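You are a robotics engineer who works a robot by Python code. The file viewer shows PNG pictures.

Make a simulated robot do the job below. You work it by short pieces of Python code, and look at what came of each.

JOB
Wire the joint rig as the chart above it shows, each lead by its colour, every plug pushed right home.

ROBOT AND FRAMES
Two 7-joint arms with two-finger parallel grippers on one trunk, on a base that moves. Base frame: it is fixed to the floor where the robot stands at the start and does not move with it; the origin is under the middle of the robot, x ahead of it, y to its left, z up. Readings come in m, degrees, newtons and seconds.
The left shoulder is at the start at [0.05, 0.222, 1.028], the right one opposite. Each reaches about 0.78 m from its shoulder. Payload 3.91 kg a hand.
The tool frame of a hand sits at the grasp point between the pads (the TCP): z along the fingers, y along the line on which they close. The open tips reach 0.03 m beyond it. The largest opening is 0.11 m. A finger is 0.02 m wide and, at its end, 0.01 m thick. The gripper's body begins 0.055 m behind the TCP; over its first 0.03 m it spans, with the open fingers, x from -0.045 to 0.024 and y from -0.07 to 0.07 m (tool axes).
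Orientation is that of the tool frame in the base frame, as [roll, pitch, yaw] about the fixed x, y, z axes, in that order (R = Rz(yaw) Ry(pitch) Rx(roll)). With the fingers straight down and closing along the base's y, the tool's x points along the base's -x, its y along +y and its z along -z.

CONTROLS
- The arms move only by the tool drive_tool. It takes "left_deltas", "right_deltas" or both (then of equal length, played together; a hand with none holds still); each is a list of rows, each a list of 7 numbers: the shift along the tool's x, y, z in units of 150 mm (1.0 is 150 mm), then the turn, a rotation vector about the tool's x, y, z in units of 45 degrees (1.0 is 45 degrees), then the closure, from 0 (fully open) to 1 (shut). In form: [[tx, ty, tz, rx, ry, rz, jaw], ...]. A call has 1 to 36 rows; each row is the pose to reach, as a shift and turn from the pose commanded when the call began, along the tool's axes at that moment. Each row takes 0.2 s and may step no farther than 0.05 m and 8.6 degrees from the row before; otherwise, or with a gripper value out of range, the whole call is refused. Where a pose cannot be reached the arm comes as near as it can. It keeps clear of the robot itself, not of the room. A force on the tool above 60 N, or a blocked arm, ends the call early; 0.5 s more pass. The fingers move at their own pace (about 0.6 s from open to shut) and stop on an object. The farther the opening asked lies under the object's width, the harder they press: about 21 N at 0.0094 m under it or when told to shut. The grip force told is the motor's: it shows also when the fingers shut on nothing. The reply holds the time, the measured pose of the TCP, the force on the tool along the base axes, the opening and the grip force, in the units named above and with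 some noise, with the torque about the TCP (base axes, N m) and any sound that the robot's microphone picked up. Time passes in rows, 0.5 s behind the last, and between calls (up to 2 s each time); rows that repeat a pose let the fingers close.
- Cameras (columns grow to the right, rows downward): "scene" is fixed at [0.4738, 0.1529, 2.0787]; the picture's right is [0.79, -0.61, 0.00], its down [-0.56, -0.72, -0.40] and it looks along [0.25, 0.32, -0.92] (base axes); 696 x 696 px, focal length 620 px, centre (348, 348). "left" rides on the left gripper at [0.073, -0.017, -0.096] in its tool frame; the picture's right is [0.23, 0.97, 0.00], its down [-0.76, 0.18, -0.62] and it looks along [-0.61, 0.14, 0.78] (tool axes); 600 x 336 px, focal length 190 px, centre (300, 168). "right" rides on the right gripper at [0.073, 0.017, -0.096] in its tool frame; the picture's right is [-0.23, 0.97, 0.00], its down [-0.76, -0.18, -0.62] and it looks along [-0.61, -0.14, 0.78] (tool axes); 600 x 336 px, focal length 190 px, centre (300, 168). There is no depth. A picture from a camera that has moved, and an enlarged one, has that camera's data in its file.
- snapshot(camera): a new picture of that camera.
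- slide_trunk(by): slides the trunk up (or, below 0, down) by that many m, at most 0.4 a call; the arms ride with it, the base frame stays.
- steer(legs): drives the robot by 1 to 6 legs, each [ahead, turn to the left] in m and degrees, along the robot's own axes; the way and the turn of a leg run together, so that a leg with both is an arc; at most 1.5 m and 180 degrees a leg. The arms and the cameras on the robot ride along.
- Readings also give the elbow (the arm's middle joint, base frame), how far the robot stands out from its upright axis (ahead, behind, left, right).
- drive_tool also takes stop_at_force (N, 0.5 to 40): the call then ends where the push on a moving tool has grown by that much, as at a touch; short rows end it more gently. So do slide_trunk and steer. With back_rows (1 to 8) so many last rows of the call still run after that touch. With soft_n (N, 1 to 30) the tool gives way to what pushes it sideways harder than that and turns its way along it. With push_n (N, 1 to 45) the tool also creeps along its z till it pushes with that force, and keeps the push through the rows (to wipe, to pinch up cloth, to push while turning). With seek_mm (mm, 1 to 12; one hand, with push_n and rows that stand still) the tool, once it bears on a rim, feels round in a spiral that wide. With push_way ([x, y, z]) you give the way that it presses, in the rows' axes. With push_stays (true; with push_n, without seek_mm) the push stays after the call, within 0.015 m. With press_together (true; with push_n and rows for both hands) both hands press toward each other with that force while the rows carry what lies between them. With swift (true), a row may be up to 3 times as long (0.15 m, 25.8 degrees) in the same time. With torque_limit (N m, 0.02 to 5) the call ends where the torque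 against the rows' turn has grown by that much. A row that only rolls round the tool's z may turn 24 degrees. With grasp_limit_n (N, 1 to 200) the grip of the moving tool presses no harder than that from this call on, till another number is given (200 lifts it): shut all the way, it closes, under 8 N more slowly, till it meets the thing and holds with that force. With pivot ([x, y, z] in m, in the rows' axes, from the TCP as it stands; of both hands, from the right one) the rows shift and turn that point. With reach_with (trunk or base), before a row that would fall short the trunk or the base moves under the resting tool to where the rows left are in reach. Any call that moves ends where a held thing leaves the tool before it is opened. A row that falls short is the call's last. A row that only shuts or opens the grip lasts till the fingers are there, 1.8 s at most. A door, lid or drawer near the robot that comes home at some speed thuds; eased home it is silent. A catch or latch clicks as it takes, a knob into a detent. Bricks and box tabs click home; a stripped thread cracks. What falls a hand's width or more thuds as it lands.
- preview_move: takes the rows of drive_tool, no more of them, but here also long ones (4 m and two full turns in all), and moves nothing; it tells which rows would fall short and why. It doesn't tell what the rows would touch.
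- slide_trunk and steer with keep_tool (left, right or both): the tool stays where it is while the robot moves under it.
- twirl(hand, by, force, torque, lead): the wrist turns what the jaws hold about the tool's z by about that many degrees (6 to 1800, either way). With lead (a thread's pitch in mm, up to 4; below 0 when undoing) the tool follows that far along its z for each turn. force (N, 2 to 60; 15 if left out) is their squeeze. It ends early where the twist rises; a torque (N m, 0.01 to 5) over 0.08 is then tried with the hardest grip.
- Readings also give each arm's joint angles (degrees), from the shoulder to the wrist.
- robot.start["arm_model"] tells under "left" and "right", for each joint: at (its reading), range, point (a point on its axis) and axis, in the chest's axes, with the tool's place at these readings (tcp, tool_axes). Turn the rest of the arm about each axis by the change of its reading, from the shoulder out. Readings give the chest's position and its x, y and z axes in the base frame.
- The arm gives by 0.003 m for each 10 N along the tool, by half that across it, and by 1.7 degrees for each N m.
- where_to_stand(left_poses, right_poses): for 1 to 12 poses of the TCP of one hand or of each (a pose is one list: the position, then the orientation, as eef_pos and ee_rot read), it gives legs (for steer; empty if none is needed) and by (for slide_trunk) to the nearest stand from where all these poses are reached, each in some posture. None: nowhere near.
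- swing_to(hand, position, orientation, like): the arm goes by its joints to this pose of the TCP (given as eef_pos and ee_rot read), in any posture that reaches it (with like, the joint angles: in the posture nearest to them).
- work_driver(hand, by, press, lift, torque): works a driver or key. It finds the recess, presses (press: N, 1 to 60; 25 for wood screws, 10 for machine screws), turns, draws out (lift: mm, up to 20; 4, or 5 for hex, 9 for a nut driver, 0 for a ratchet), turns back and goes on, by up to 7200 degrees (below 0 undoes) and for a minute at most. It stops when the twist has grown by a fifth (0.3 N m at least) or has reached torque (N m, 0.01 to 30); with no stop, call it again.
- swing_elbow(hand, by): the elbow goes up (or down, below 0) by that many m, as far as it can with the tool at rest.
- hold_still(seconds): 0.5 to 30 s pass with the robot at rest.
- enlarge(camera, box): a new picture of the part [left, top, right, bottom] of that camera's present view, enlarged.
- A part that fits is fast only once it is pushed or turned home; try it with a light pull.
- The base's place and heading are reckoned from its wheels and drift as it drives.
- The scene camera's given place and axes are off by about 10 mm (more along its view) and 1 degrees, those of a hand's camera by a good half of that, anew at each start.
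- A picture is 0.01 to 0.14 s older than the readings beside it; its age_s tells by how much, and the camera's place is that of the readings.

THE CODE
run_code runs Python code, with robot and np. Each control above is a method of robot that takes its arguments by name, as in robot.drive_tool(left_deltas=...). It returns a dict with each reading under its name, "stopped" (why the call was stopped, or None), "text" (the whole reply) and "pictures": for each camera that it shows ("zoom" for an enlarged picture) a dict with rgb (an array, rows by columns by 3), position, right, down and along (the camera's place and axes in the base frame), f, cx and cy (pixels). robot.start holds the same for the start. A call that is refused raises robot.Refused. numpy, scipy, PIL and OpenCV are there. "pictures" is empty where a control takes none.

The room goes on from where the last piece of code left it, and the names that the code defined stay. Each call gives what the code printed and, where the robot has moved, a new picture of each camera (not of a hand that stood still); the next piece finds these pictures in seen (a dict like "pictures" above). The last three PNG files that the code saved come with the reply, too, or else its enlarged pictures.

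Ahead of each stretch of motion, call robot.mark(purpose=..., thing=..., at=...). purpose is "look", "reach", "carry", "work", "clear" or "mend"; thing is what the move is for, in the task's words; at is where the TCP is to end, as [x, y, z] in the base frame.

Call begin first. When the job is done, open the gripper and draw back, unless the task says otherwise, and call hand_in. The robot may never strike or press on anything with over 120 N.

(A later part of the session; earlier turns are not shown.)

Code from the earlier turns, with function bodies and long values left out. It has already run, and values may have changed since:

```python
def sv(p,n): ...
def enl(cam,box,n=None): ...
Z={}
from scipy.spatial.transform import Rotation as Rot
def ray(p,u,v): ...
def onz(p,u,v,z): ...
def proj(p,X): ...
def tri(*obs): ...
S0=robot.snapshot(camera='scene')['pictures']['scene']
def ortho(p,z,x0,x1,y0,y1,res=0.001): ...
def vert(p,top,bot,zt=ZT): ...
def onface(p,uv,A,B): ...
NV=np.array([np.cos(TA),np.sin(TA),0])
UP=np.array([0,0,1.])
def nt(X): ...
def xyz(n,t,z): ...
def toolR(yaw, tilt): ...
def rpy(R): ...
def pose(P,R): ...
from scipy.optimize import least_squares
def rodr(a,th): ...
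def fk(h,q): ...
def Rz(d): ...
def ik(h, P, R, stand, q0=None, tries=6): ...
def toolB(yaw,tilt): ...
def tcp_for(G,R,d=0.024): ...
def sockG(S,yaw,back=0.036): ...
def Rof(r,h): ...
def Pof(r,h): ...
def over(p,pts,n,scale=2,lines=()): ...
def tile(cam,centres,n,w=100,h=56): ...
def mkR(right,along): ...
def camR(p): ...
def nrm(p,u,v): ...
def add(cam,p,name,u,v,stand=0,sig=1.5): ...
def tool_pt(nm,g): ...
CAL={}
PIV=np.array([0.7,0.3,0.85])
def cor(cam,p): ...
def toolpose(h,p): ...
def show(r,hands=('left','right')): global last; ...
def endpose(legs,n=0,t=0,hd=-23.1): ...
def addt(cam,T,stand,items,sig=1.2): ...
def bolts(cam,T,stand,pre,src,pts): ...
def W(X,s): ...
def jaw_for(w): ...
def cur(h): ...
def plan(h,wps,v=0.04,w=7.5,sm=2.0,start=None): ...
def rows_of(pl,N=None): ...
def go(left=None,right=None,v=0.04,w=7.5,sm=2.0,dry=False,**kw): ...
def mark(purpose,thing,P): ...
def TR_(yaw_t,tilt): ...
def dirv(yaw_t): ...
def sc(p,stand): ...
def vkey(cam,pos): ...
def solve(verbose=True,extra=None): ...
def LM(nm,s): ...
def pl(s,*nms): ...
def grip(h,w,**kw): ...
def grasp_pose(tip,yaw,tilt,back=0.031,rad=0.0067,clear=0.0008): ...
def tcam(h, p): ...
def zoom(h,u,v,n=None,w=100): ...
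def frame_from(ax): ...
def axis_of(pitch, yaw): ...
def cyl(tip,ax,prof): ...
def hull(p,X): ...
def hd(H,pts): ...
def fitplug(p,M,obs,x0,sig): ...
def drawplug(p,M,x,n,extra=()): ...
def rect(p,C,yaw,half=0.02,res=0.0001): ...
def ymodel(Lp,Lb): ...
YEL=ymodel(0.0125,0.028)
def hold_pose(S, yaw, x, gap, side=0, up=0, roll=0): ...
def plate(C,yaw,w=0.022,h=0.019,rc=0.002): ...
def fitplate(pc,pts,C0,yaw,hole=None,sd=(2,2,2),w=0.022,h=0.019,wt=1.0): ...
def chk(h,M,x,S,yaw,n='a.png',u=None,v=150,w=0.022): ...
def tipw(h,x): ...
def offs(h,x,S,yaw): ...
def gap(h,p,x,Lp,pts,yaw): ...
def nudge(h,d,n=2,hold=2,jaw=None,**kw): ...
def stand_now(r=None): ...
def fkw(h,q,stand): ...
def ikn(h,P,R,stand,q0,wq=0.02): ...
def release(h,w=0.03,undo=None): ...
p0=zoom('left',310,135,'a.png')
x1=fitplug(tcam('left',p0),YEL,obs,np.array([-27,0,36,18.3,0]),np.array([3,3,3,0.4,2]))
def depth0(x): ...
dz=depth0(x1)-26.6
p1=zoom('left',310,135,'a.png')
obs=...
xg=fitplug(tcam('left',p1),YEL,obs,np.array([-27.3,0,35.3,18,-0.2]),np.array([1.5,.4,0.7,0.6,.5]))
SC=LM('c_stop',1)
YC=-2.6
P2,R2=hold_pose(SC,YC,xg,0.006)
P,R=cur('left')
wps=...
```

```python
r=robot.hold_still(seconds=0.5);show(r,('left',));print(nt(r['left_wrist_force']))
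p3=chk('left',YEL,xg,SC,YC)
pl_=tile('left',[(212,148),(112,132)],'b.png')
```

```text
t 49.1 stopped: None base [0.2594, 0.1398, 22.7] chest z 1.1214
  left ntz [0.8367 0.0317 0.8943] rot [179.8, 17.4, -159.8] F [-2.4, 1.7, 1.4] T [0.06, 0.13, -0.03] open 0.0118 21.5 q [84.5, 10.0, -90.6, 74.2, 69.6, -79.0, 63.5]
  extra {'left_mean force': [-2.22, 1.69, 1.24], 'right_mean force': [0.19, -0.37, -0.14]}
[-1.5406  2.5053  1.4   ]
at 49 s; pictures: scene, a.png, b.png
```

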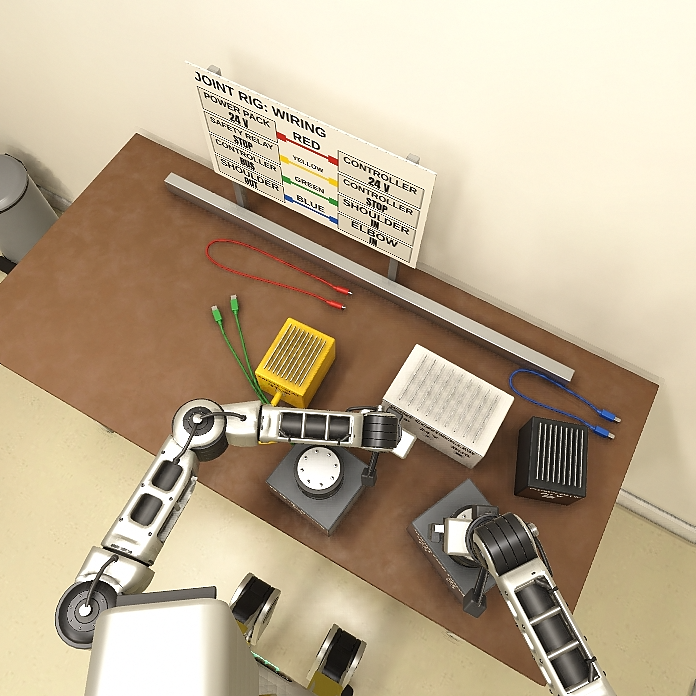

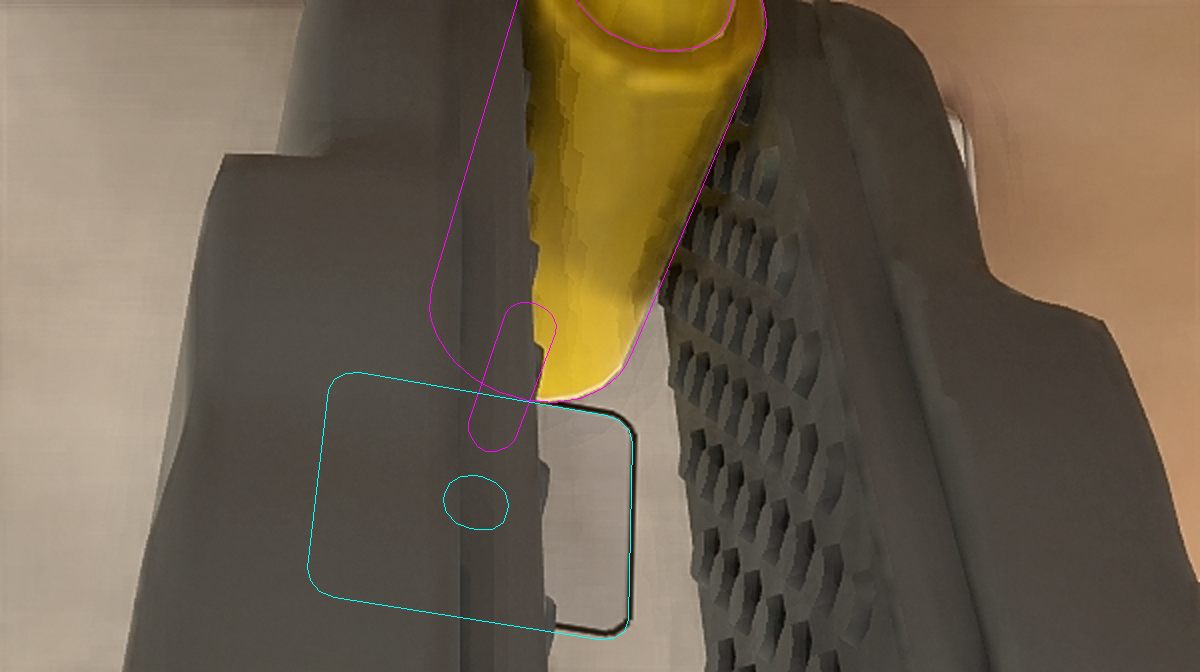

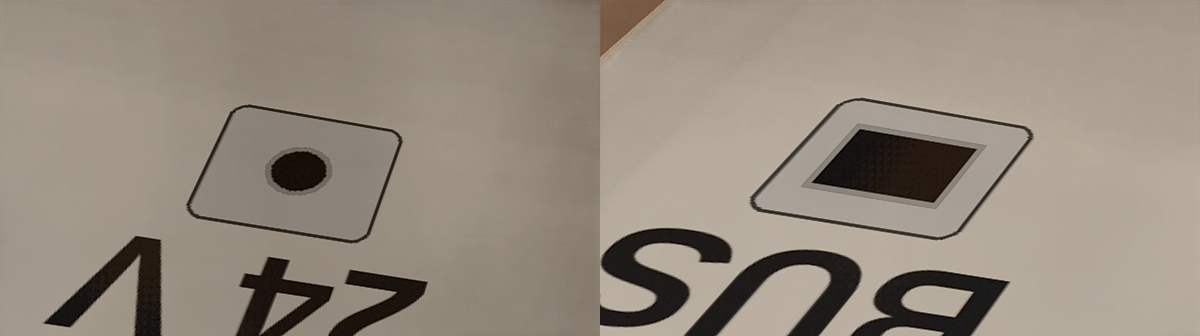

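```python
pc3=cor('left',p3);pa_,pb_=[cor('left',x) for x in pl_]
def resf(x):
    yaw=YC+x[3];C=SC+xyz(*x[:3])/1000;ty=dirv(yaw+90)
    return np.r_[x/[3,3,3,0.7],hd(hull(pc3,plate(C,yaw)),np.array([(636,440),(632,615),(560,629),(605,636),(570,402),(610,408)])/2),
      1.5*(proj(pa_,C-ty*0.07)-[298.5,171]),1.5*(proj(pb_,C-ty*0.14)-[296,165.5]),
      hd(hull(pa_,plate(C-ty*0.07,yaw)),[(255,105),(390,128),(402,145),(371,233),(345,241),(205,219),(188,203),(230,114)])]
o=least_squares(resf,np.zeros(4),jac=lambda x:np.stack([(resf(x+e*0.05)-resf(x-e*0.05))/0.1 for e in np.eye(4)],1));print(o.x,np.round(o.fun,1))
S=SC+xyz(*o.x[:3])/1000;YC2=YC+o.x[3]
add('left',pl_[0],'c_24',298.5,171,1,1.5);add('left',pl_[1],'c_bus',296,165.5,1,2)
def push(h,x,S,yaw,Lp,thing,extra=0.008,f=20):
    o=offs(h,x,S,yaw);P,R=cur(h);Pa=P-dirv(yaw+90)*o[1]/1000-UP*o[2]/1000+dirv(yaw)*0.0015
    Pc=Pa+dirv(yaw)*(-o[0]/1000-0.0015+0.004)
    Pe=Pa+dirv(yaw)*(-o[0]/1000-0.0015+Lp+extra)
    mark('work',thing,Pe-dirv(yaw)*extra)
    r=go(**{h:[(Pa,R,None,0.0025),(Pe,R,None,0.0025)]},sm=1,stop_at_force=f);print('F',nt(r[h+'_wrist_force']))
    offs(h,x,S,yaw);return r
r=push('left',xg,S,YC2,0.0125,'yellow plug into the controller STOP socket')
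p4=chk('left',YEL,xg,S,YC2,v=140)
```

```text
[-0.4701  0.2657 -0.1372 -0.095 ] [-0.2  0.1 -0.  -0.1  0.6  0.3 -0.8 -0.8 -0.6 -1.1  0.9  0.4  0.1 -0.1 -0.  -0.7 -0.7 -1.   0.2 -0.4  0.3  0.4]
tip-socket (along,side,up) mm [-6.1085 -0.7845 -0.3925] axis yaw,pitch -0.10133425241364725 -0.07636474625968048
t 51.8 stopped: None base [0.2592, 0.1398, 22.7] chest z 1.1216
  left ntz [0.8548 0.0307 0.8955] rot [179.7, 16.6, -159.7] F [-20.7, -1.7, 4.9] T [0.0, 0.39, 0.11] open 0.0119 21.3 q [84.4, 7.1, -89.7, 66.1, 70.9, -78.7, 58.1]
  extra {"left joints allow a turn about the tool's z of": [230.0, -120.0], 'heard': 'snap'}
   err left [-7.3642 -1.1115  3.1379] [-0.1747  0.7503 -0.0568]
F [-19.7073   6.5577   4.9   ]
tip-socket (along,side,up) mm [12.8524 -1.4487  2.6508] axis yaw,pitch -0.15732047666534826 -0.8407011841567656
at 52 s; pictures: scene, left, a.png
```

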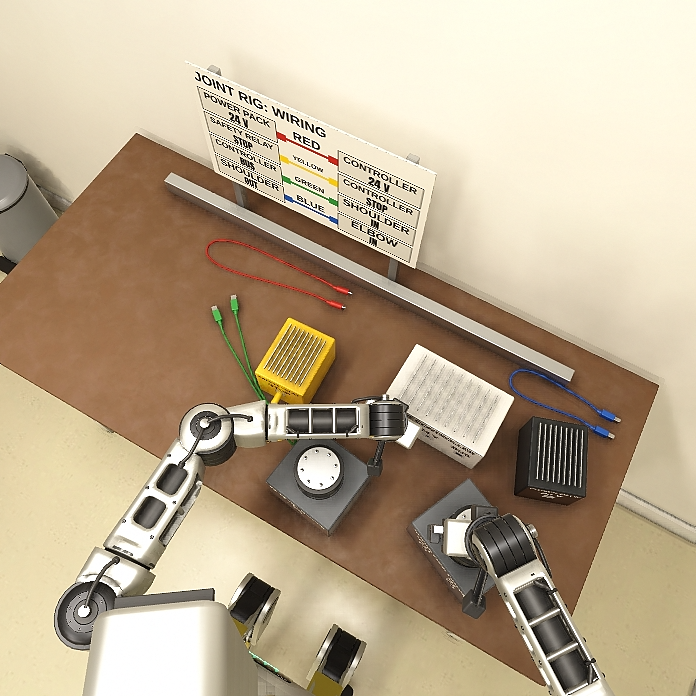

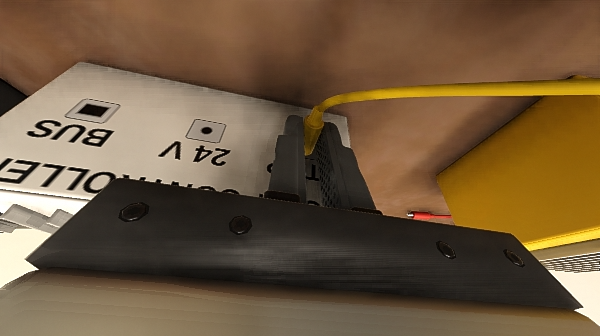

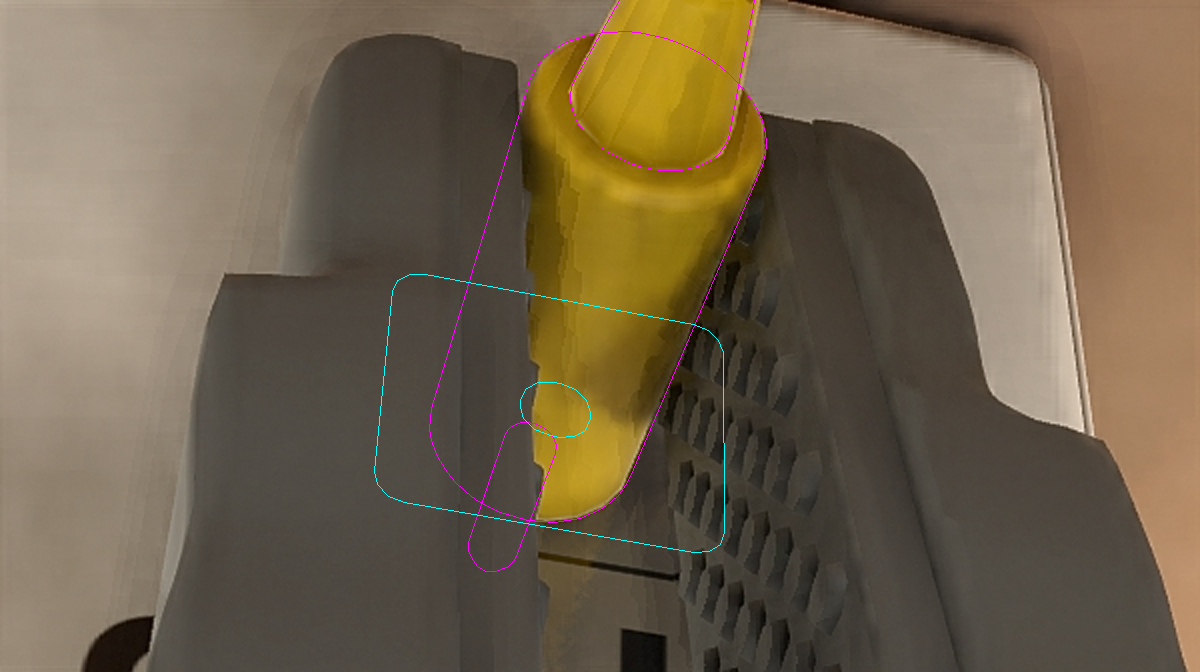

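```python
gap('left',p4,xg,0.0125,[(545,557),(600,567),(670,580)],YC2)
r=nudge('left',-dirv(YC2)*0.0095-UP*0.0,n=3,hold=2);print(nt(r['left_mean force']))
p5=zoom('left',310,140,'a.png')
```

```text
plate shift [-0.9224  0.     -0.0007] sd [0.1681 0.2    0.1   ] res [ 0.4  0.1 -0.4]
t 52.9 stopped: None base [0.2549, 0.1435, 23.1] chest z 1.121
  left ntz [0.8538 0.0319 0.8954] rot [-179.9, 17.7, -159.7] F [3.4, 1.5, 1.3] T [0.05, -0.11, 0.01] open 0.0118 21.3 q [84.3, 8.3, -89.7, 68.8, 69.5, -78.0, 59.8]
  extra {'left_mean force': [2.32, 2.18, 1.1], 'right_mean force': [-0.22, 0.06, -0.05], "left joints allow a turn about the tool's z of": [230.0, -150.0]}
[2.9893 1.095  1.1   ]
at 53 s; pictures: scene, a.png
```

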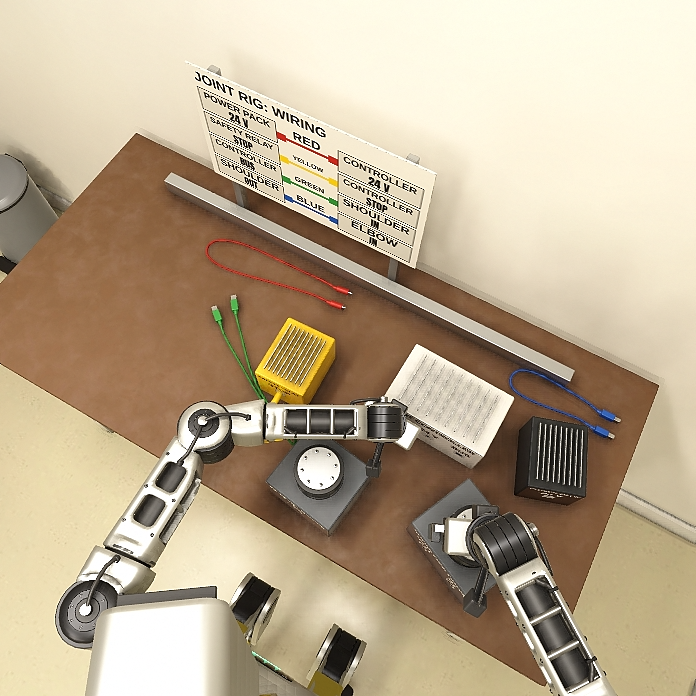

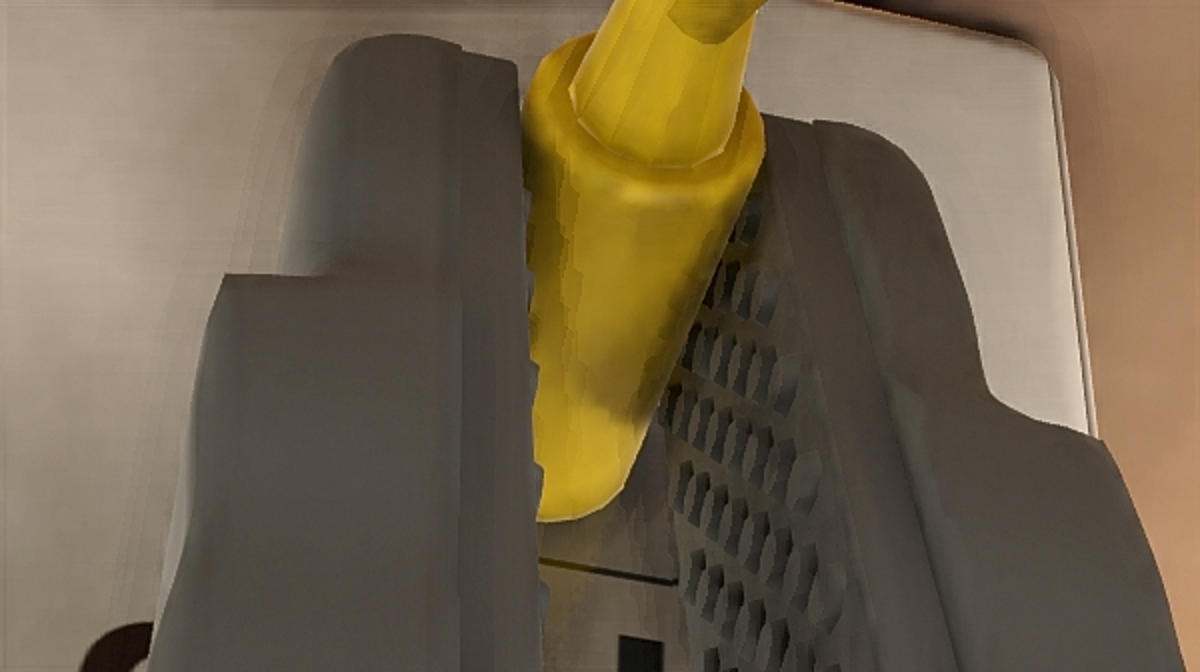

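```python
Pup=xyz(0.84,0.42,1.08)
mark('clear','yellow plug in the controller',Pup)
r=release('left',0.03,dirv(YC2)*0.0015)
pr1=zoom('left',310,140,'a.png')
P,R=cur('left')
r=go(left=[(P+UP*0.13,R,None,0.03),(xyz(0.85,0.2,1.07),TR_(-25,18),None),(Pup,TR_(-60,15),None)])
enl('scene',[210,350,410,500],'b.png');
```

```text
t 57.5 stopped: None base [0.2547, 0.1435, 23.1] chest z 1.1231
  left ntz [0.8392 0.4219 1.0794] rot [-179.9, 15.2, 143.5] F [-0.7, 0.6, 0.3] T [-0.02, 0.02, -0.02] open 0.0298 0.1 q [98.1, 49.9, -73.1, 55.5, 93.7, -102.9, -51.1]
  extra {"left joints allow a turn about the tool's z of": [120.0, -220.0]}
   err left [-0.4111  2.1202  0.8778] [-0.2347 -0.0479  0.3447]
at 57 s; pictures: scene, left, a.png, b.png
```

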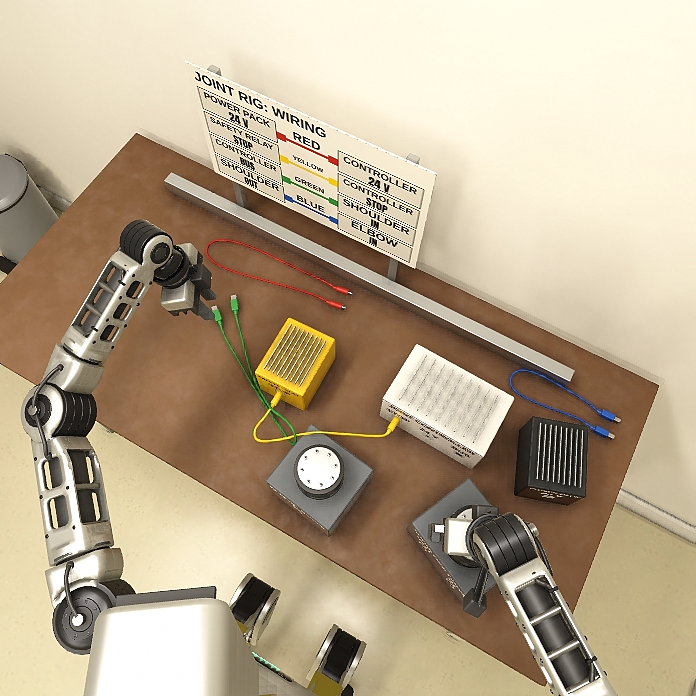

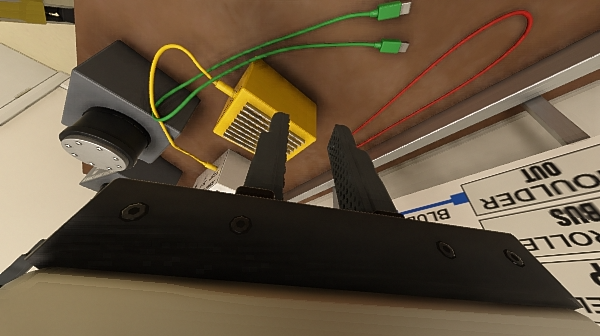

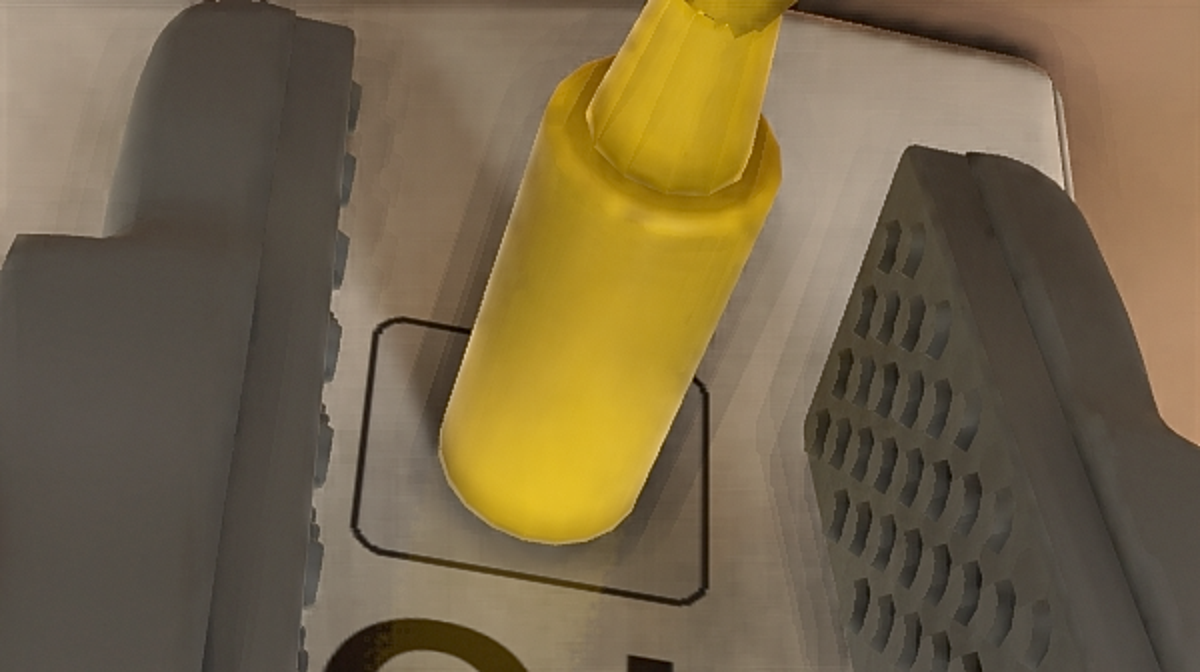

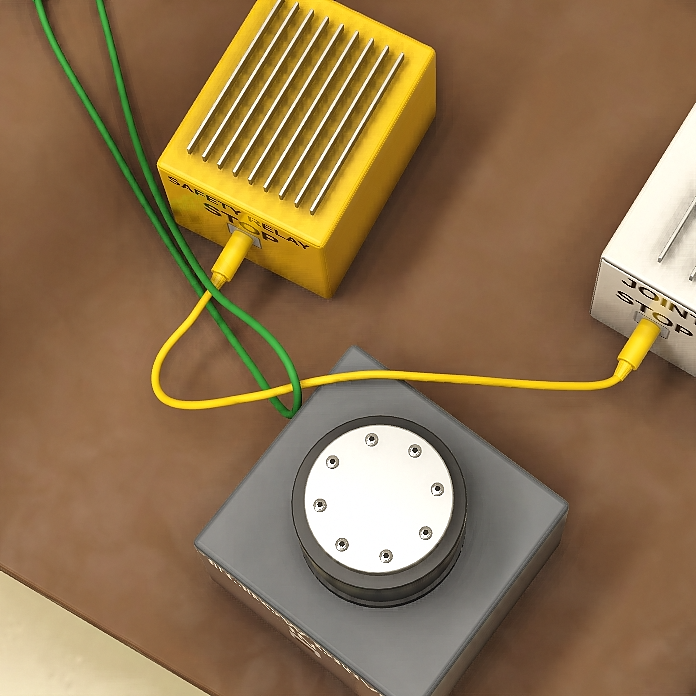

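```python
G1=tile('left',[(390,30),(390,50),(170,90),(215,165)],'a.png')
G2=enl('scene',[195,280,255,340],'b.png')
G3=enl('right',[240,160,300,200],'c.png')
```

```text
at 57 s; pictures: a.png, b.png, c.png
```

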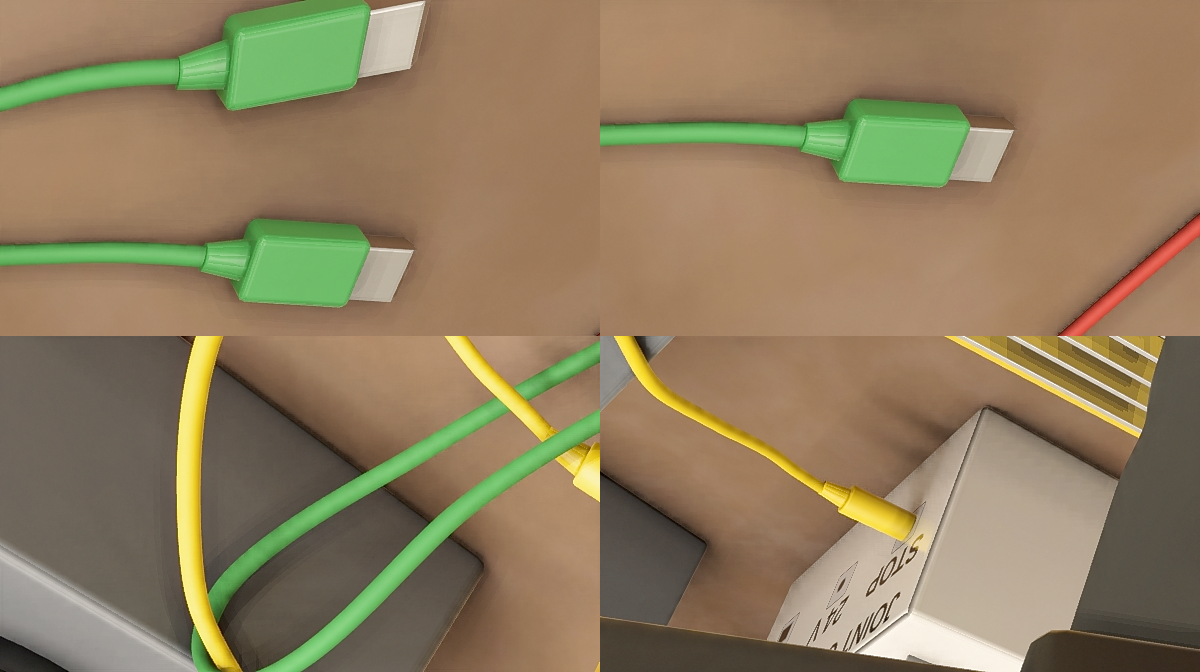

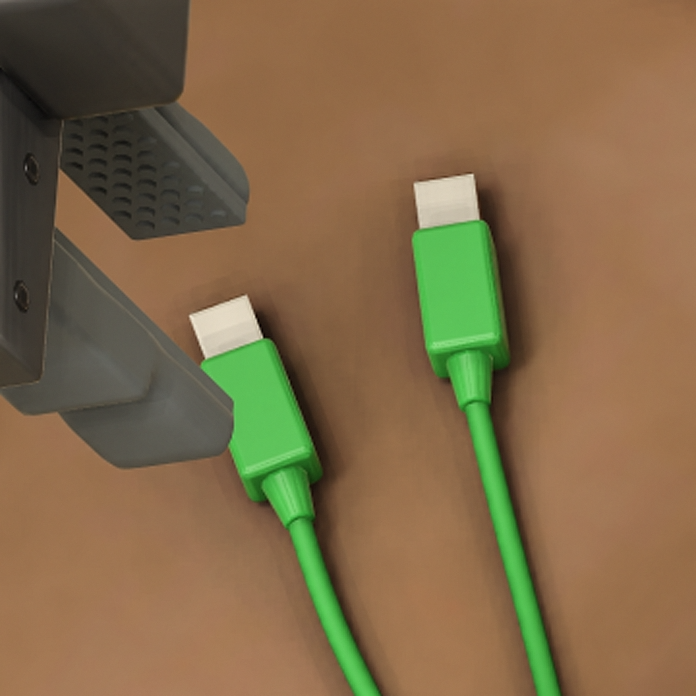

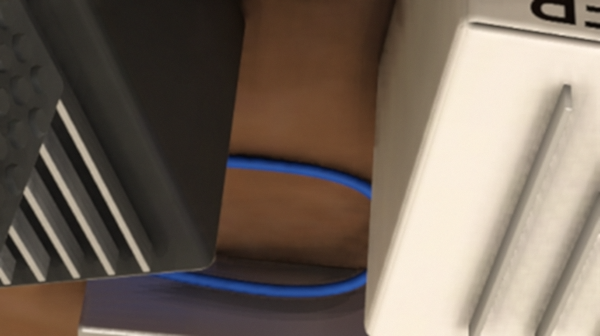

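```python
Ls=robot.snapshot(camera='left')['pictures']['left']
Lz=enl('left',[340,40,600,230],'a.png')
Sz=enl('scene',[290,200,450,360],'b.png')
print(nt(onz(sc(S0,1),255,605,0.08)),nt(onz(sc(S0,1),340,660,0.08)))
```

```text
[0.4106 0.1837 0.08  ] [ 0.4043 -0.1081  0.08  ]
at 57 s; pictures: a.png, b.png
```

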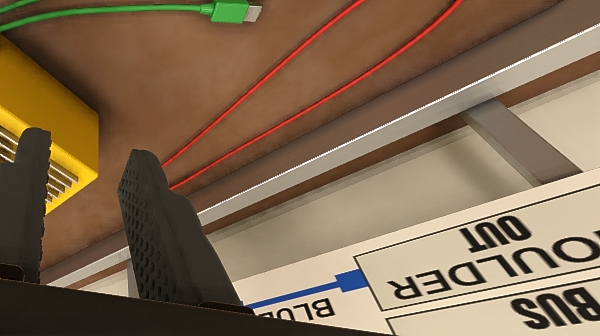

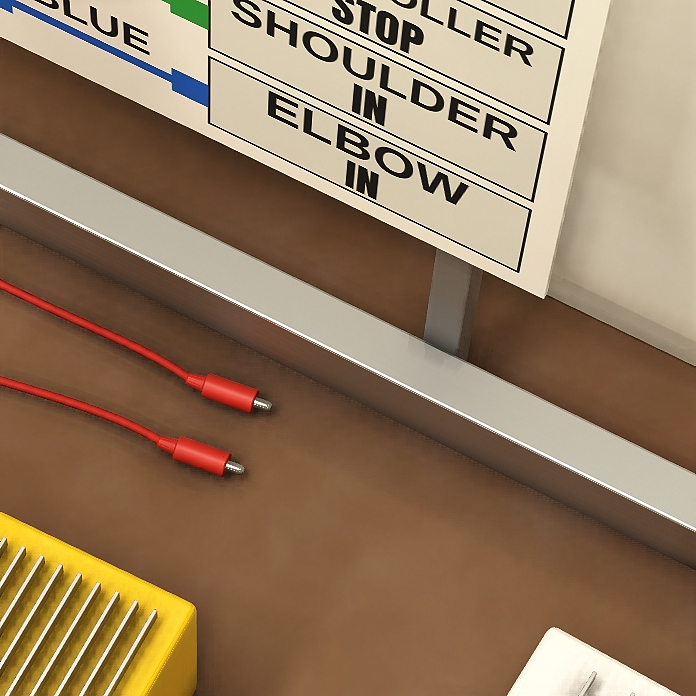

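```python
ps=sc(Sz,1);pl2=cor('left',Lz);ZT=0.8205
def line_nz(a,b):
    # a line along t seen in two cameras: intersect the rays in the n-z plane
    A=[];bb=[]
    for p,uv in (a,b):
        o,d=ray(p,*uv);o=nt(o);d=nt(d);m=np.array([d[2],-d[0]]);A.append(m);bb.append(m@o[[0,2]])
    return np.linalg.solve(A,bb)
print('rail foot',nt(onz(ps,300,375,ZT)),nt(onz(ps,696,570,ZT)),nt(onz(ps,0,228,ZT)))
print('rail top front',line_nz((ps,(0,187)),(pl2,(400,120))),'top back',line_nz((ps,(0,133)),(pl2,(400,139))))
print('chart bottom',line_nz((ps,(0,35)),(pl2,(400,228))))
nz=line_nz((ps,(0,35)),(pl2,(400,228)));print('chart corner',nt(onz(ps,545,297,nz[1])))
pr_=sc(Z['rp'],1)
RED={}
for k,(a,b) in dict(far=((492,273),(313,215)),near=((418,441),(238,381))).items():
    A=onz(pr_,*a,ZT+0.0075);B=onz(pr_,*b,ZT+0.0075);d=nt(A-B);RED[k]=(A,np.degrees(np.arctan2(d[1],d[0])));print(k,nt(A),np.linalg.norm(d),RED[k][1])
print('dia',np.linalg.norm(onz(pr_,390,205,ZT+0.0075)-onz(pr_,368,267,ZT+0.0075)))
```

```text
rail foot [1.1337 0.2522 0.8205] [1.133  0.0205 0.8205] [1.1338 0.437  0.8205]
rail top front [1.1335 0.8637] top back [1.164 0.861]
chart bottom [1.1634 0.9532]
chart corner [1.1617 0.1387 0.9532]
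far [1.1058 0.2545 0.828 ] 0.03738724478040207 -80.90709046975996
near [1.0664 0.2493 0.828 ] 0.03732834903231795 -81.24371053986927
dia 0.014523333316718921
at 57 s; pictures: none, as the robot has not moved
```

```python
tipR,YRn=RED['near'];PGr,RGr,_=grasp_pose(tipR,YRn,17,back=0.0275,rad=0.0073)
mark('reach','red lead, first plug',PGr)
r=robot.steer(legs=[[0.122,-40]],keep_tool='left');show(r);print(stand_now(),r['stands out'])
```

```text
t 63.7 stopped: None base [0.3752, 0.1487, -16.4] chest z 1.1241
  left ntz [0.8343 0.4267 1.08  ] rot [179.8, 15.0, 143.7] F [0.0, 0.3, 0.8] T [-0.01, 0.0, 0.02] open 0.0298 0.2 q [97.5, 135.5, -62.2, 93.5, 100.9, -115.7, -57.0]
  right ntz [ 0.5923 -0.4245  1.1024] rot [-179.9, 10.0, -171.8] F [0.8, -0.4, -0.3] T [0.02, 0.0, 0.0] open 0.1097 0.1 q [139.9, 48.6, -119.0, 110.4, 117.7, -81.4, 29.2]
(np.float64(0.40345755503406555), np.float64(-0.010427429497913875), -39.5, 1.1241) [0.448, 0.293, 0.68, 0.505]
at 64 s; pictures: scene, right, left
```

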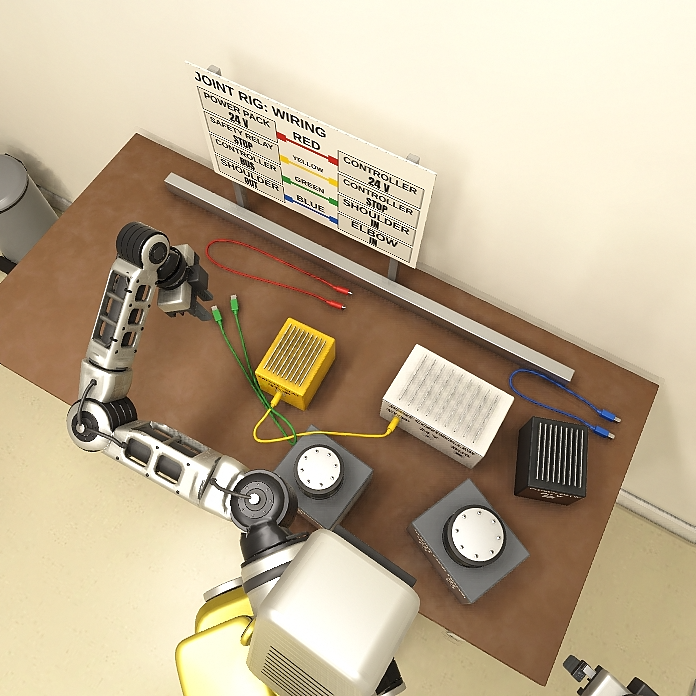

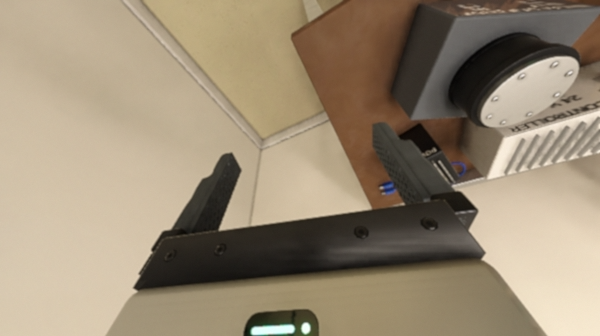

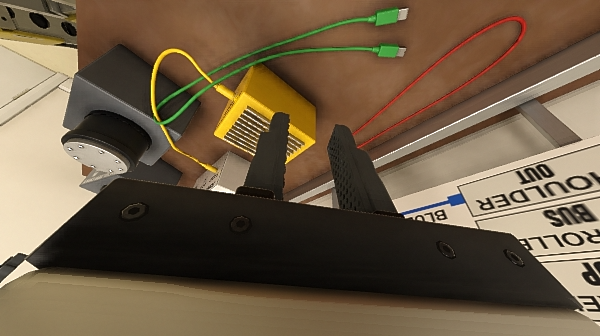

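```python
V5={'r':tile('right',[(530,92),(570,125)],'a.png'),'l':tile('left',[(215,170),(90,158)],'b.png')}
for k in ['sb%d'%i for i in range(8)]: print(k,proj(cor('right',V5['r'][0]),LM(k,1)))
for k in ['c_24','c_bus']: print(k,proj(cor('right',V5['r'][1]),LM(k,1)),proj(cor('left',V5['l'][0]),LM(k,1)))
```

```text
sb0 [293.8912 303.6541]
sb1 [131.7    351.6535]
sb2 [ 51.7527 317.5966]
sb3 [ 85.7043 209.8545]
sb4 [249.9014  75.1047]
sb5 [442.0449   3.2114]
sb6 [535.3555  57.4762]
sb7 [454.1971 187.439 ]
c_24 [312.4583  -6.3727] [234.9033 228.1439]
c_bus [31.8752 83.8321] [177.3413 276.5985]
at 64 s; pictures: a.png, b.png
```

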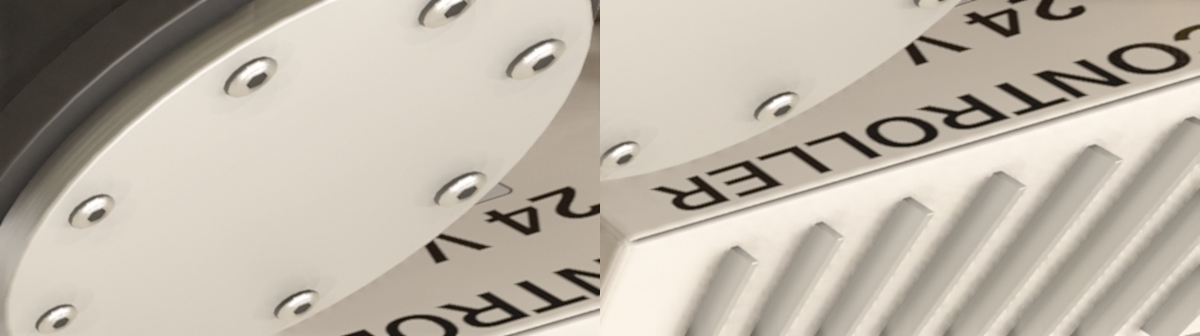

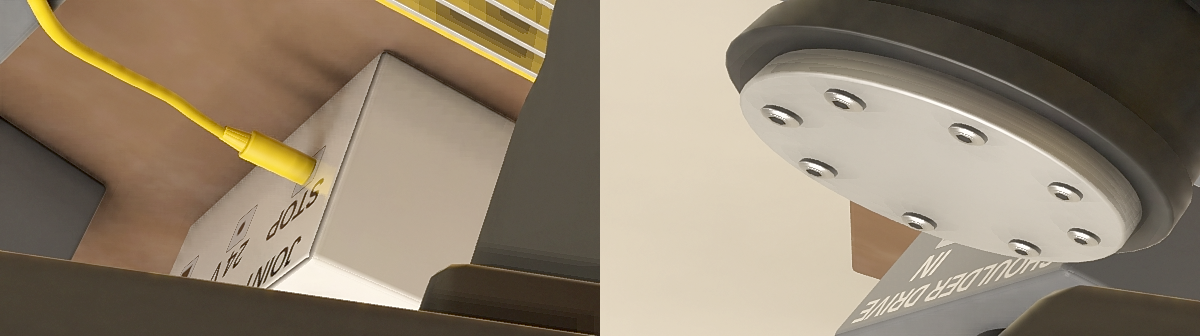

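```python
for k,uv in {0:(303,308),2:(62,321),3:(96,214),4:(257,81),5:(454,10),6:(544,62),7:(470,192)}.items(): add('right',V5['r'][0],'sb%d'%k,*uv,2,2.5)
add('left',V5['l'][0],'c_24',241,229,2,1.5)
CAL['S'][2]=CAL['S'][1].copy();solve()
def cv(X,a,b):
    x=CAL['S'][a];return W(Rot.from_rotvec(x[3:]).inv().apply(np.asarray(X)-PIV-x[:3])+PIV,b)
tipR=cv(RED['near'][0],1,2);tipR[2]=0.828;print(nt(tipR))
PGr,RGr,_=grasp_pose(tipR,YRn,17,back=0.0275,rad=0.0073)
wps=[(xyz(1.03,0.31,1.03),RGr,None),(PGr+UP*0.06,RGr,None,0.03)]
go(left=wps,dry=True)
r=go(left=wps)
pc=cor('left',robot.snapshot(camera='left')['pictures']['left']);uv=proj(pc,tipR-0.022*dirv(YRn));print(uv)
pg=zoom('left',*uv,'a.png');print(proj(cor('left',pg),tipR)*2)
```

```text
left [-6.2669  4.2887 12.891 ] [-0.1619 -0.2542  0.767 ] sd [0.2 0.7 1.1] [0.11 0.07 0.05]
right [-0.7186 -4.4729 -8.9602] [ 0.1867 -0.0989 -0.1795] sd [0.2 0.7 1.2] [0.1  0.07 0.06]
scene [-2.6861 -1.3047  7.3537] [-0.4021  0.9389 -0.2876] sd [3.2 2.9 2. ] [0.13 0.15 0.18]
g [ 0.0097  0.0296  0.0232 -0.0641  0.0461  0.0253  0.0557] tool rms 0.48 world rms 0.36 {1: array([ 0.0035, -0.0021, -0.    , -0.0001,  0.0001, -0.0062]), 2: array([ 0.0044,  0.0008,  0.0001,  0.    , -0.    , -0.0041])} view rms [0.2217 0.2024 0.1501 0.3988 0.4282 0.3865]
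[1.0678 0.2522 0.828 ]
13 every row is in reach
t 66.7 stopped: None base [0.3752, 0.1487, -16.4] chest z 1.1239
  left ntz [1.0609 0.2863 0.9136] rot [179.9, 17.0, 121.8] F [-1.4, -0.7, -0.1] T [0.02, 0.03, 0.01] open 0.0298 0.0 q [69.7, 95.6, -79.0, 65.0, 112.2, -77.9, -75.4]
  extra {"left joints allow a turn about the tool's z of": [90.0, -240.0]}
   err left [-0.8222 -1.6517  1.2209] [ 0.1022  0.1027 -0.0842]
[311.8173  87.6204]
[530.6309 578.2083]
at 67 s; pictures: scene, left, a.png
```

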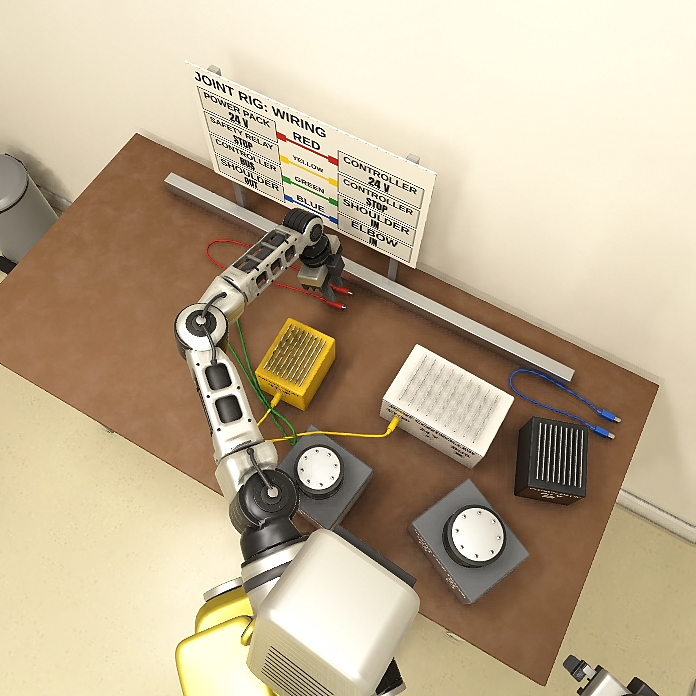

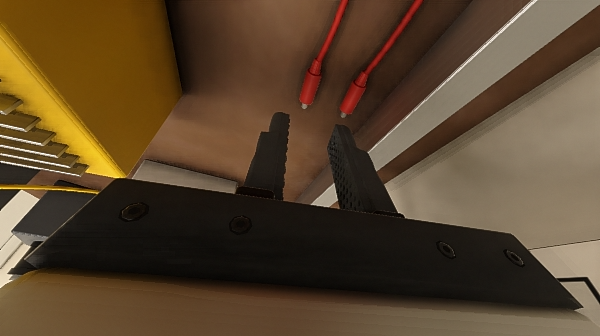

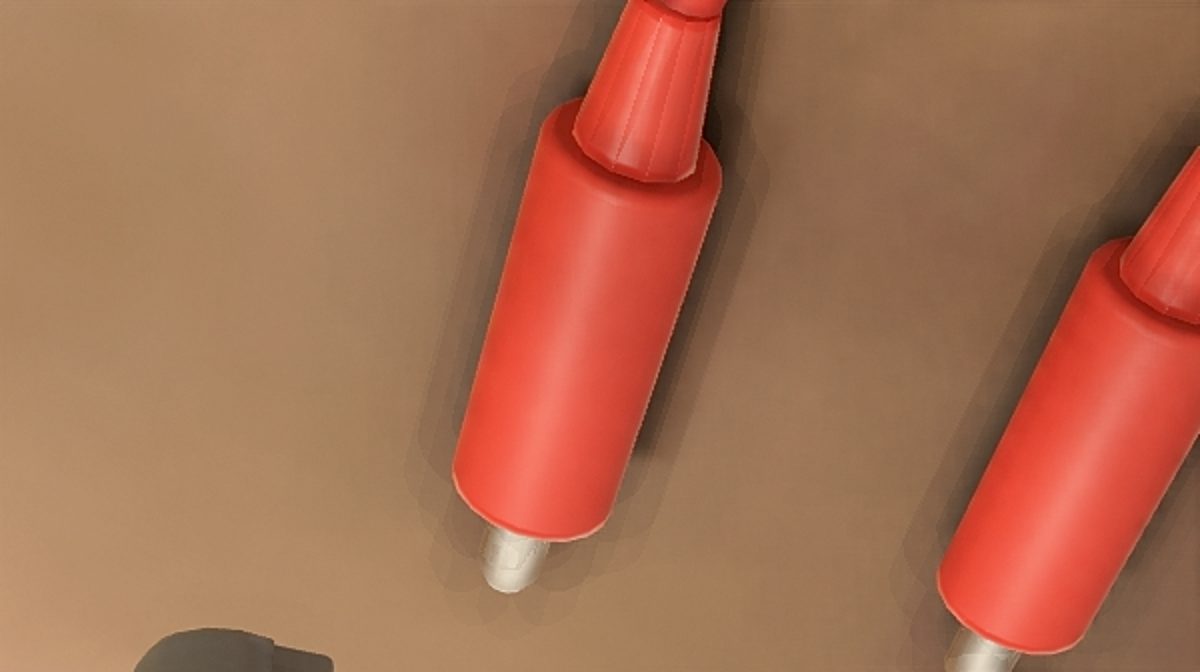

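```python
def rmodel(r,Lp,Lb): return dict(body=[(Lp,r-0.0006),(Lp+0.0006,r),(Lp+Lb-0.0006,r),(Lp+Lb,r-0.0006)],pin=[(0,0.0018),(0.0012,0.00265),(Lp,0.00265)],rel=[(Lp+Lb,0.0047),(Lp+Lb+0.0105,0.003)])
obs=dict(body=np.array([(541,130),(453,465),(497,297),(719,195),(607,520),(663,357),(458,490),(500,530),(555,542),(590,535),(555,108),(580,98),(708,143),(722,175)])/2,pin=np.array([(484,568),(492,586),(508,593),(530,582),(549,543),(488,530)])/2)
pt=tcam('left',pg);P,R=cur('left');x0=np.r_[R.T@(tipR-P)*1000,17,0]
for dims in [(0.007,0.0085,0.028),(0.007,0.0095,0.028),(0.0075,0.0095,0.028),(0.007,0.009,0.029),(0.0075,0.0095,0.030)]:
    xx=fitplug(pt,rmodel(*dims),obs,x0,np.array([5,5,5,0.3,2]));print(dims,nt(P+R@xx[:3]/1000))
```

```text
fit [-8.7634 -0.342  96.482  16.5624 -0.9014] sd [0.1657 0.1001 0.4877 0.2822 0.2218] res [ 3.1  2.1  2.9  2.4  2.2  3.1  0.5 -1.1 -0.3  0.3 -0.6 -1.5 -1.7  0.7  0.2 -2.  -2.4  0.3  0.6  0.9]
(0.007, 0.0085, 0.028) [1.0667 0.2493 0.8245]
fit [-9.8218 -0.1393 98.1928 17.1466 -0.7423] sd [0.1703 0.1038 0.4947 0.2814 0.2176] res [ 2.9  1.2  2.5  2.   1.2  2.8 -1.1 -2.9 -2.1 -1.3 -0.6 -1.4 -1.6  0.6  1.8  0.2  0.1  2.2  0.7  0.6]
(0.007, 0.0095, 0.028) [1.0671 0.2478 0.8232]
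fit [-11.1567   0.3471 102.5005  16.7551  -0.7427] sd [0.1633 0.1073 0.4813 0.2808 0.2426] res [ 4.5  2.8  4.8  3.8  2.6  4.8 -0.2 -2.6 -1.7 -0.4 -1.1 -2.8 -2.9  0.4  0.5 -1.5 -1.7  0.8  0.3  0.2]
(0.0075, 0.0095, 0.028) [1.068  0.2454 0.8195]
fit [-10.7332   0.1514 101.1339  16.8784  -0.8702] sd [0.1783 0.1037 0.5156 0.2816 0.2129] res [ 2.   1.2  1.8  1.3  1.4  2.  -0.1 -1.4 -0.7 -0.2 -0.3 -0.7 -0.9  0.8  1.  -0.8 -1.1  1.1  0.3  0.6]
(0.007, 0.009, 0.029) [1.0677 0.2461 0.8207]
fit [-14.0726   1.1455 110.1685  16.7214  -0.8704] sd [0.1773 0.1076 0.52   0.2817 0.2196] res [ 3.1  2.   2.8  2.3  2.1  3.   0.2 -1.4 -0.6  0.1 -0.4 -1.3 -1.5  0.9  0.5 -1.4 -1.6  0.6 -0.4 -0.2]
(0.0075, 0.0095, 0.03) [1.0695 0.2405 0.813 ]
at 67 s; pictures: none, as the robot has not moved
```

```python
def rmodel(r,Lp,Lb): return dict(body=[(Lp,r-0.0006),(Lp+0.0006,r),(Lp+Lb-0.0006,r),(Lp+Lb,r-0.0006)],pin=[(0,0.0017),(0.0012,0.0026),(Lp,0.0026)],rel=[(Lp+Lb,0.0047),(Lp+Lb+0.0105,0.003)])
REDM=rmodel(0.0065,0.0085,0.028)
xx=fitplug(pt,REDM,obs,x0,np.array([5,5,5,0.3,2]));tipR=P+R@xx[:3]/1000;a=nt(R@axis_of(*xx[3:]));YRn=np.degrees(np.arctan2(a[1],a[0]));print(nt(tipR),YRn)
o_,d_=cor('left',pg)['position'],None;tipR=o_+(tipR-o_)*(0.8268-o_[2])/(tipR[2]-o_[2]);print(nt(tipR))
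PGr,RGr,_=grasp_pose(tipR,YRn,17,back=0.026,rad=0.0067)
r=go(left=[(PGr+UP*0.025,RGr,None,0.025),(PGr,RGr,None,0.012)],sm=1.5)
p0=zoom('left',310,135,'a.png')
```

```text
fit [-7.4069 -0.8524 92.0374 17.0208 -0.8811] sd [0.1729 0.0963 0.5016 0.2829 0.2064] res [ 0.8  0.4  0.6  0.2  0.7  0.9 -0.4 -1.2 -0.6 -0.4 -0.3 -0.3 -0.5  0.4  1.5 -0.5 -0.8  1.6  0.7  1.1]
[1.0658 0.2517 0.8284] -82.20910274225457
[1.0662 0.2506 0.8268]
t 68.3 stopped: None base [0.3752, 0.1487, -16.4] chest z 1.1239
  left ntz [1.0612 0.2846 0.8505] rot [179.8, 17.4, 120.9] F [0.3, 0.6, -0.5] T [0.0, 0.02, 0.0] open 0.0298 0.0 q [64.0, 92.6, -86.1, 62.2, 119.9, -67.4, -81.5]
  extra {"left joints allow a turn about the tool's z of": [90.0, -250.0]}
   err left [0.4199 1.4094 0.0166] [-0.1325 -0.3302  0.0746]
at 68 s; pictures: scene, left, a.png
```

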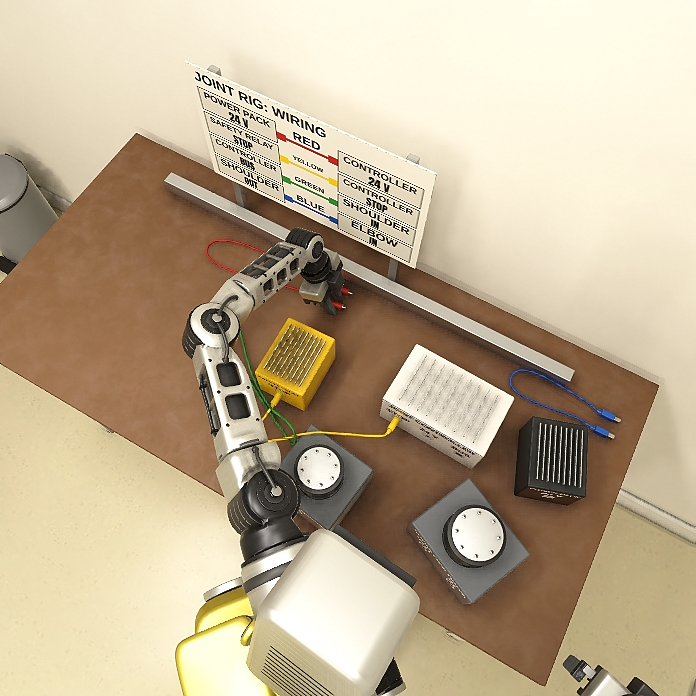

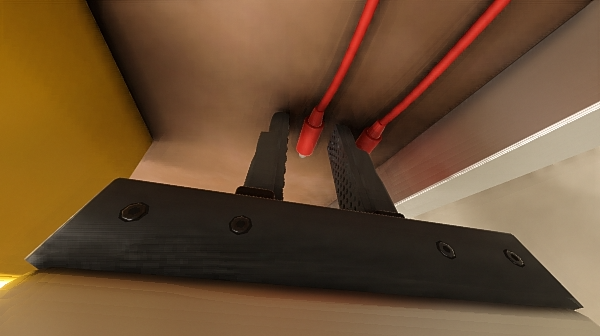

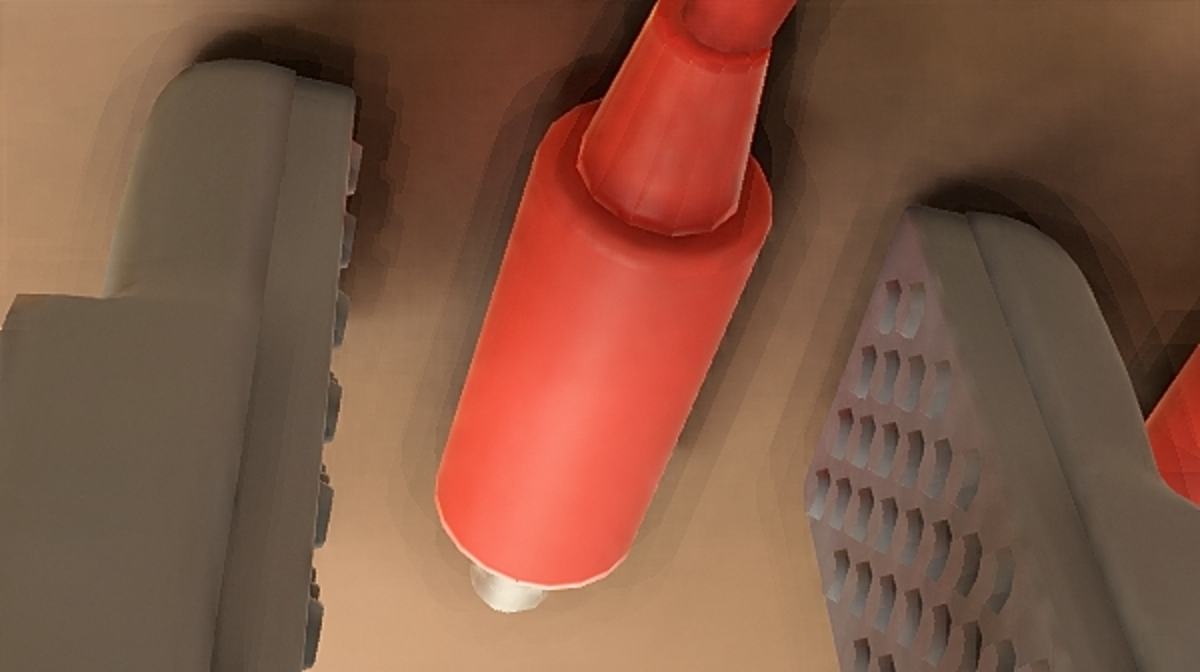

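```python
obs=dict(body=np.array([(535,155),(437,485),(486,320),(769,232),(628,555),(698,393),(440,520),(480,568),(550,589),(600,578),(555,120),(597,100),(757,160),(772,205)])/2,pin=np.array([(473,585),(490,605),(512,612),(538,605)])/2)
x1=fitplug(tcam('left',p0),REDM,obs,np.array([-24,0,34,17.3,0]),np.array([3,3,3,0.3,2]));print(depth0(x1))
r=grip('left',0.0)
p1=zoom('left',310,135,'a.png')
S24=LM('c_24',2);Y24=-2.7+np.degrees(CAL['S'][2][5]-CAL['S'][1][5])
xg=x1.copy();xg[1]=-0.1;xg[4]=-0.1
P2,R2=hold_pose(S24,Y24,xg,0.007);print(nt(P2))
P,R=cur('left')
wps=[(P+UP*0.04-NV*0.005,None,None,0.025),(xyz(1.02,0.20,0.975),TR_(-70,17),None),(xyz(0.86,0.12,0.985),TR_(-35,17),None),(xyz(0.825,-0.03,0.975),R2,None),(P2+UP*0.04-NV*0.006,R2,None,0.025),(P2,R2,None,0.012)]
go(left=wps,v=0.035,dry=True)
```

```text
fit [-23.6503   0.215   33.5255  17.2235  -0.1169] sd [0.2184 0.0916 0.3167 0.2611 0.1834] res [ 0.4  1.   1.   0.3  0.2  0.9 -0.6 -1.3 -0.4  0.4  0.1 -0.3 -1.1  0.7  0.3  0.1  0.1  0.3]
26.193870797457947
t 68.8 stopped: None base [0.3752, 0.1487, -16.4] chest z 1.1239
  left ntz [1.0612 0.2847 0.8505] rot [179.8, 17.4, 120.9] F [0.3, 0.5, 0.0] T [0.02, 0.02, 0.0] open 0.012 20.9 q [64.0, 92.6, -86.1, 62.2, 120.0, -67.4, -81.5]
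  extra {'left_mean force': [-0.12, 0.09, 0.2], 'right_mean force': [0.18, 0.08, -0.06], "left joints allow a turn about the tool's z of": [90.0, -250.0]}
[ 0.8386 -0.0369  0.8939]
23 every row is in reach
at 69 s; pictures: scene, left, a.png
```

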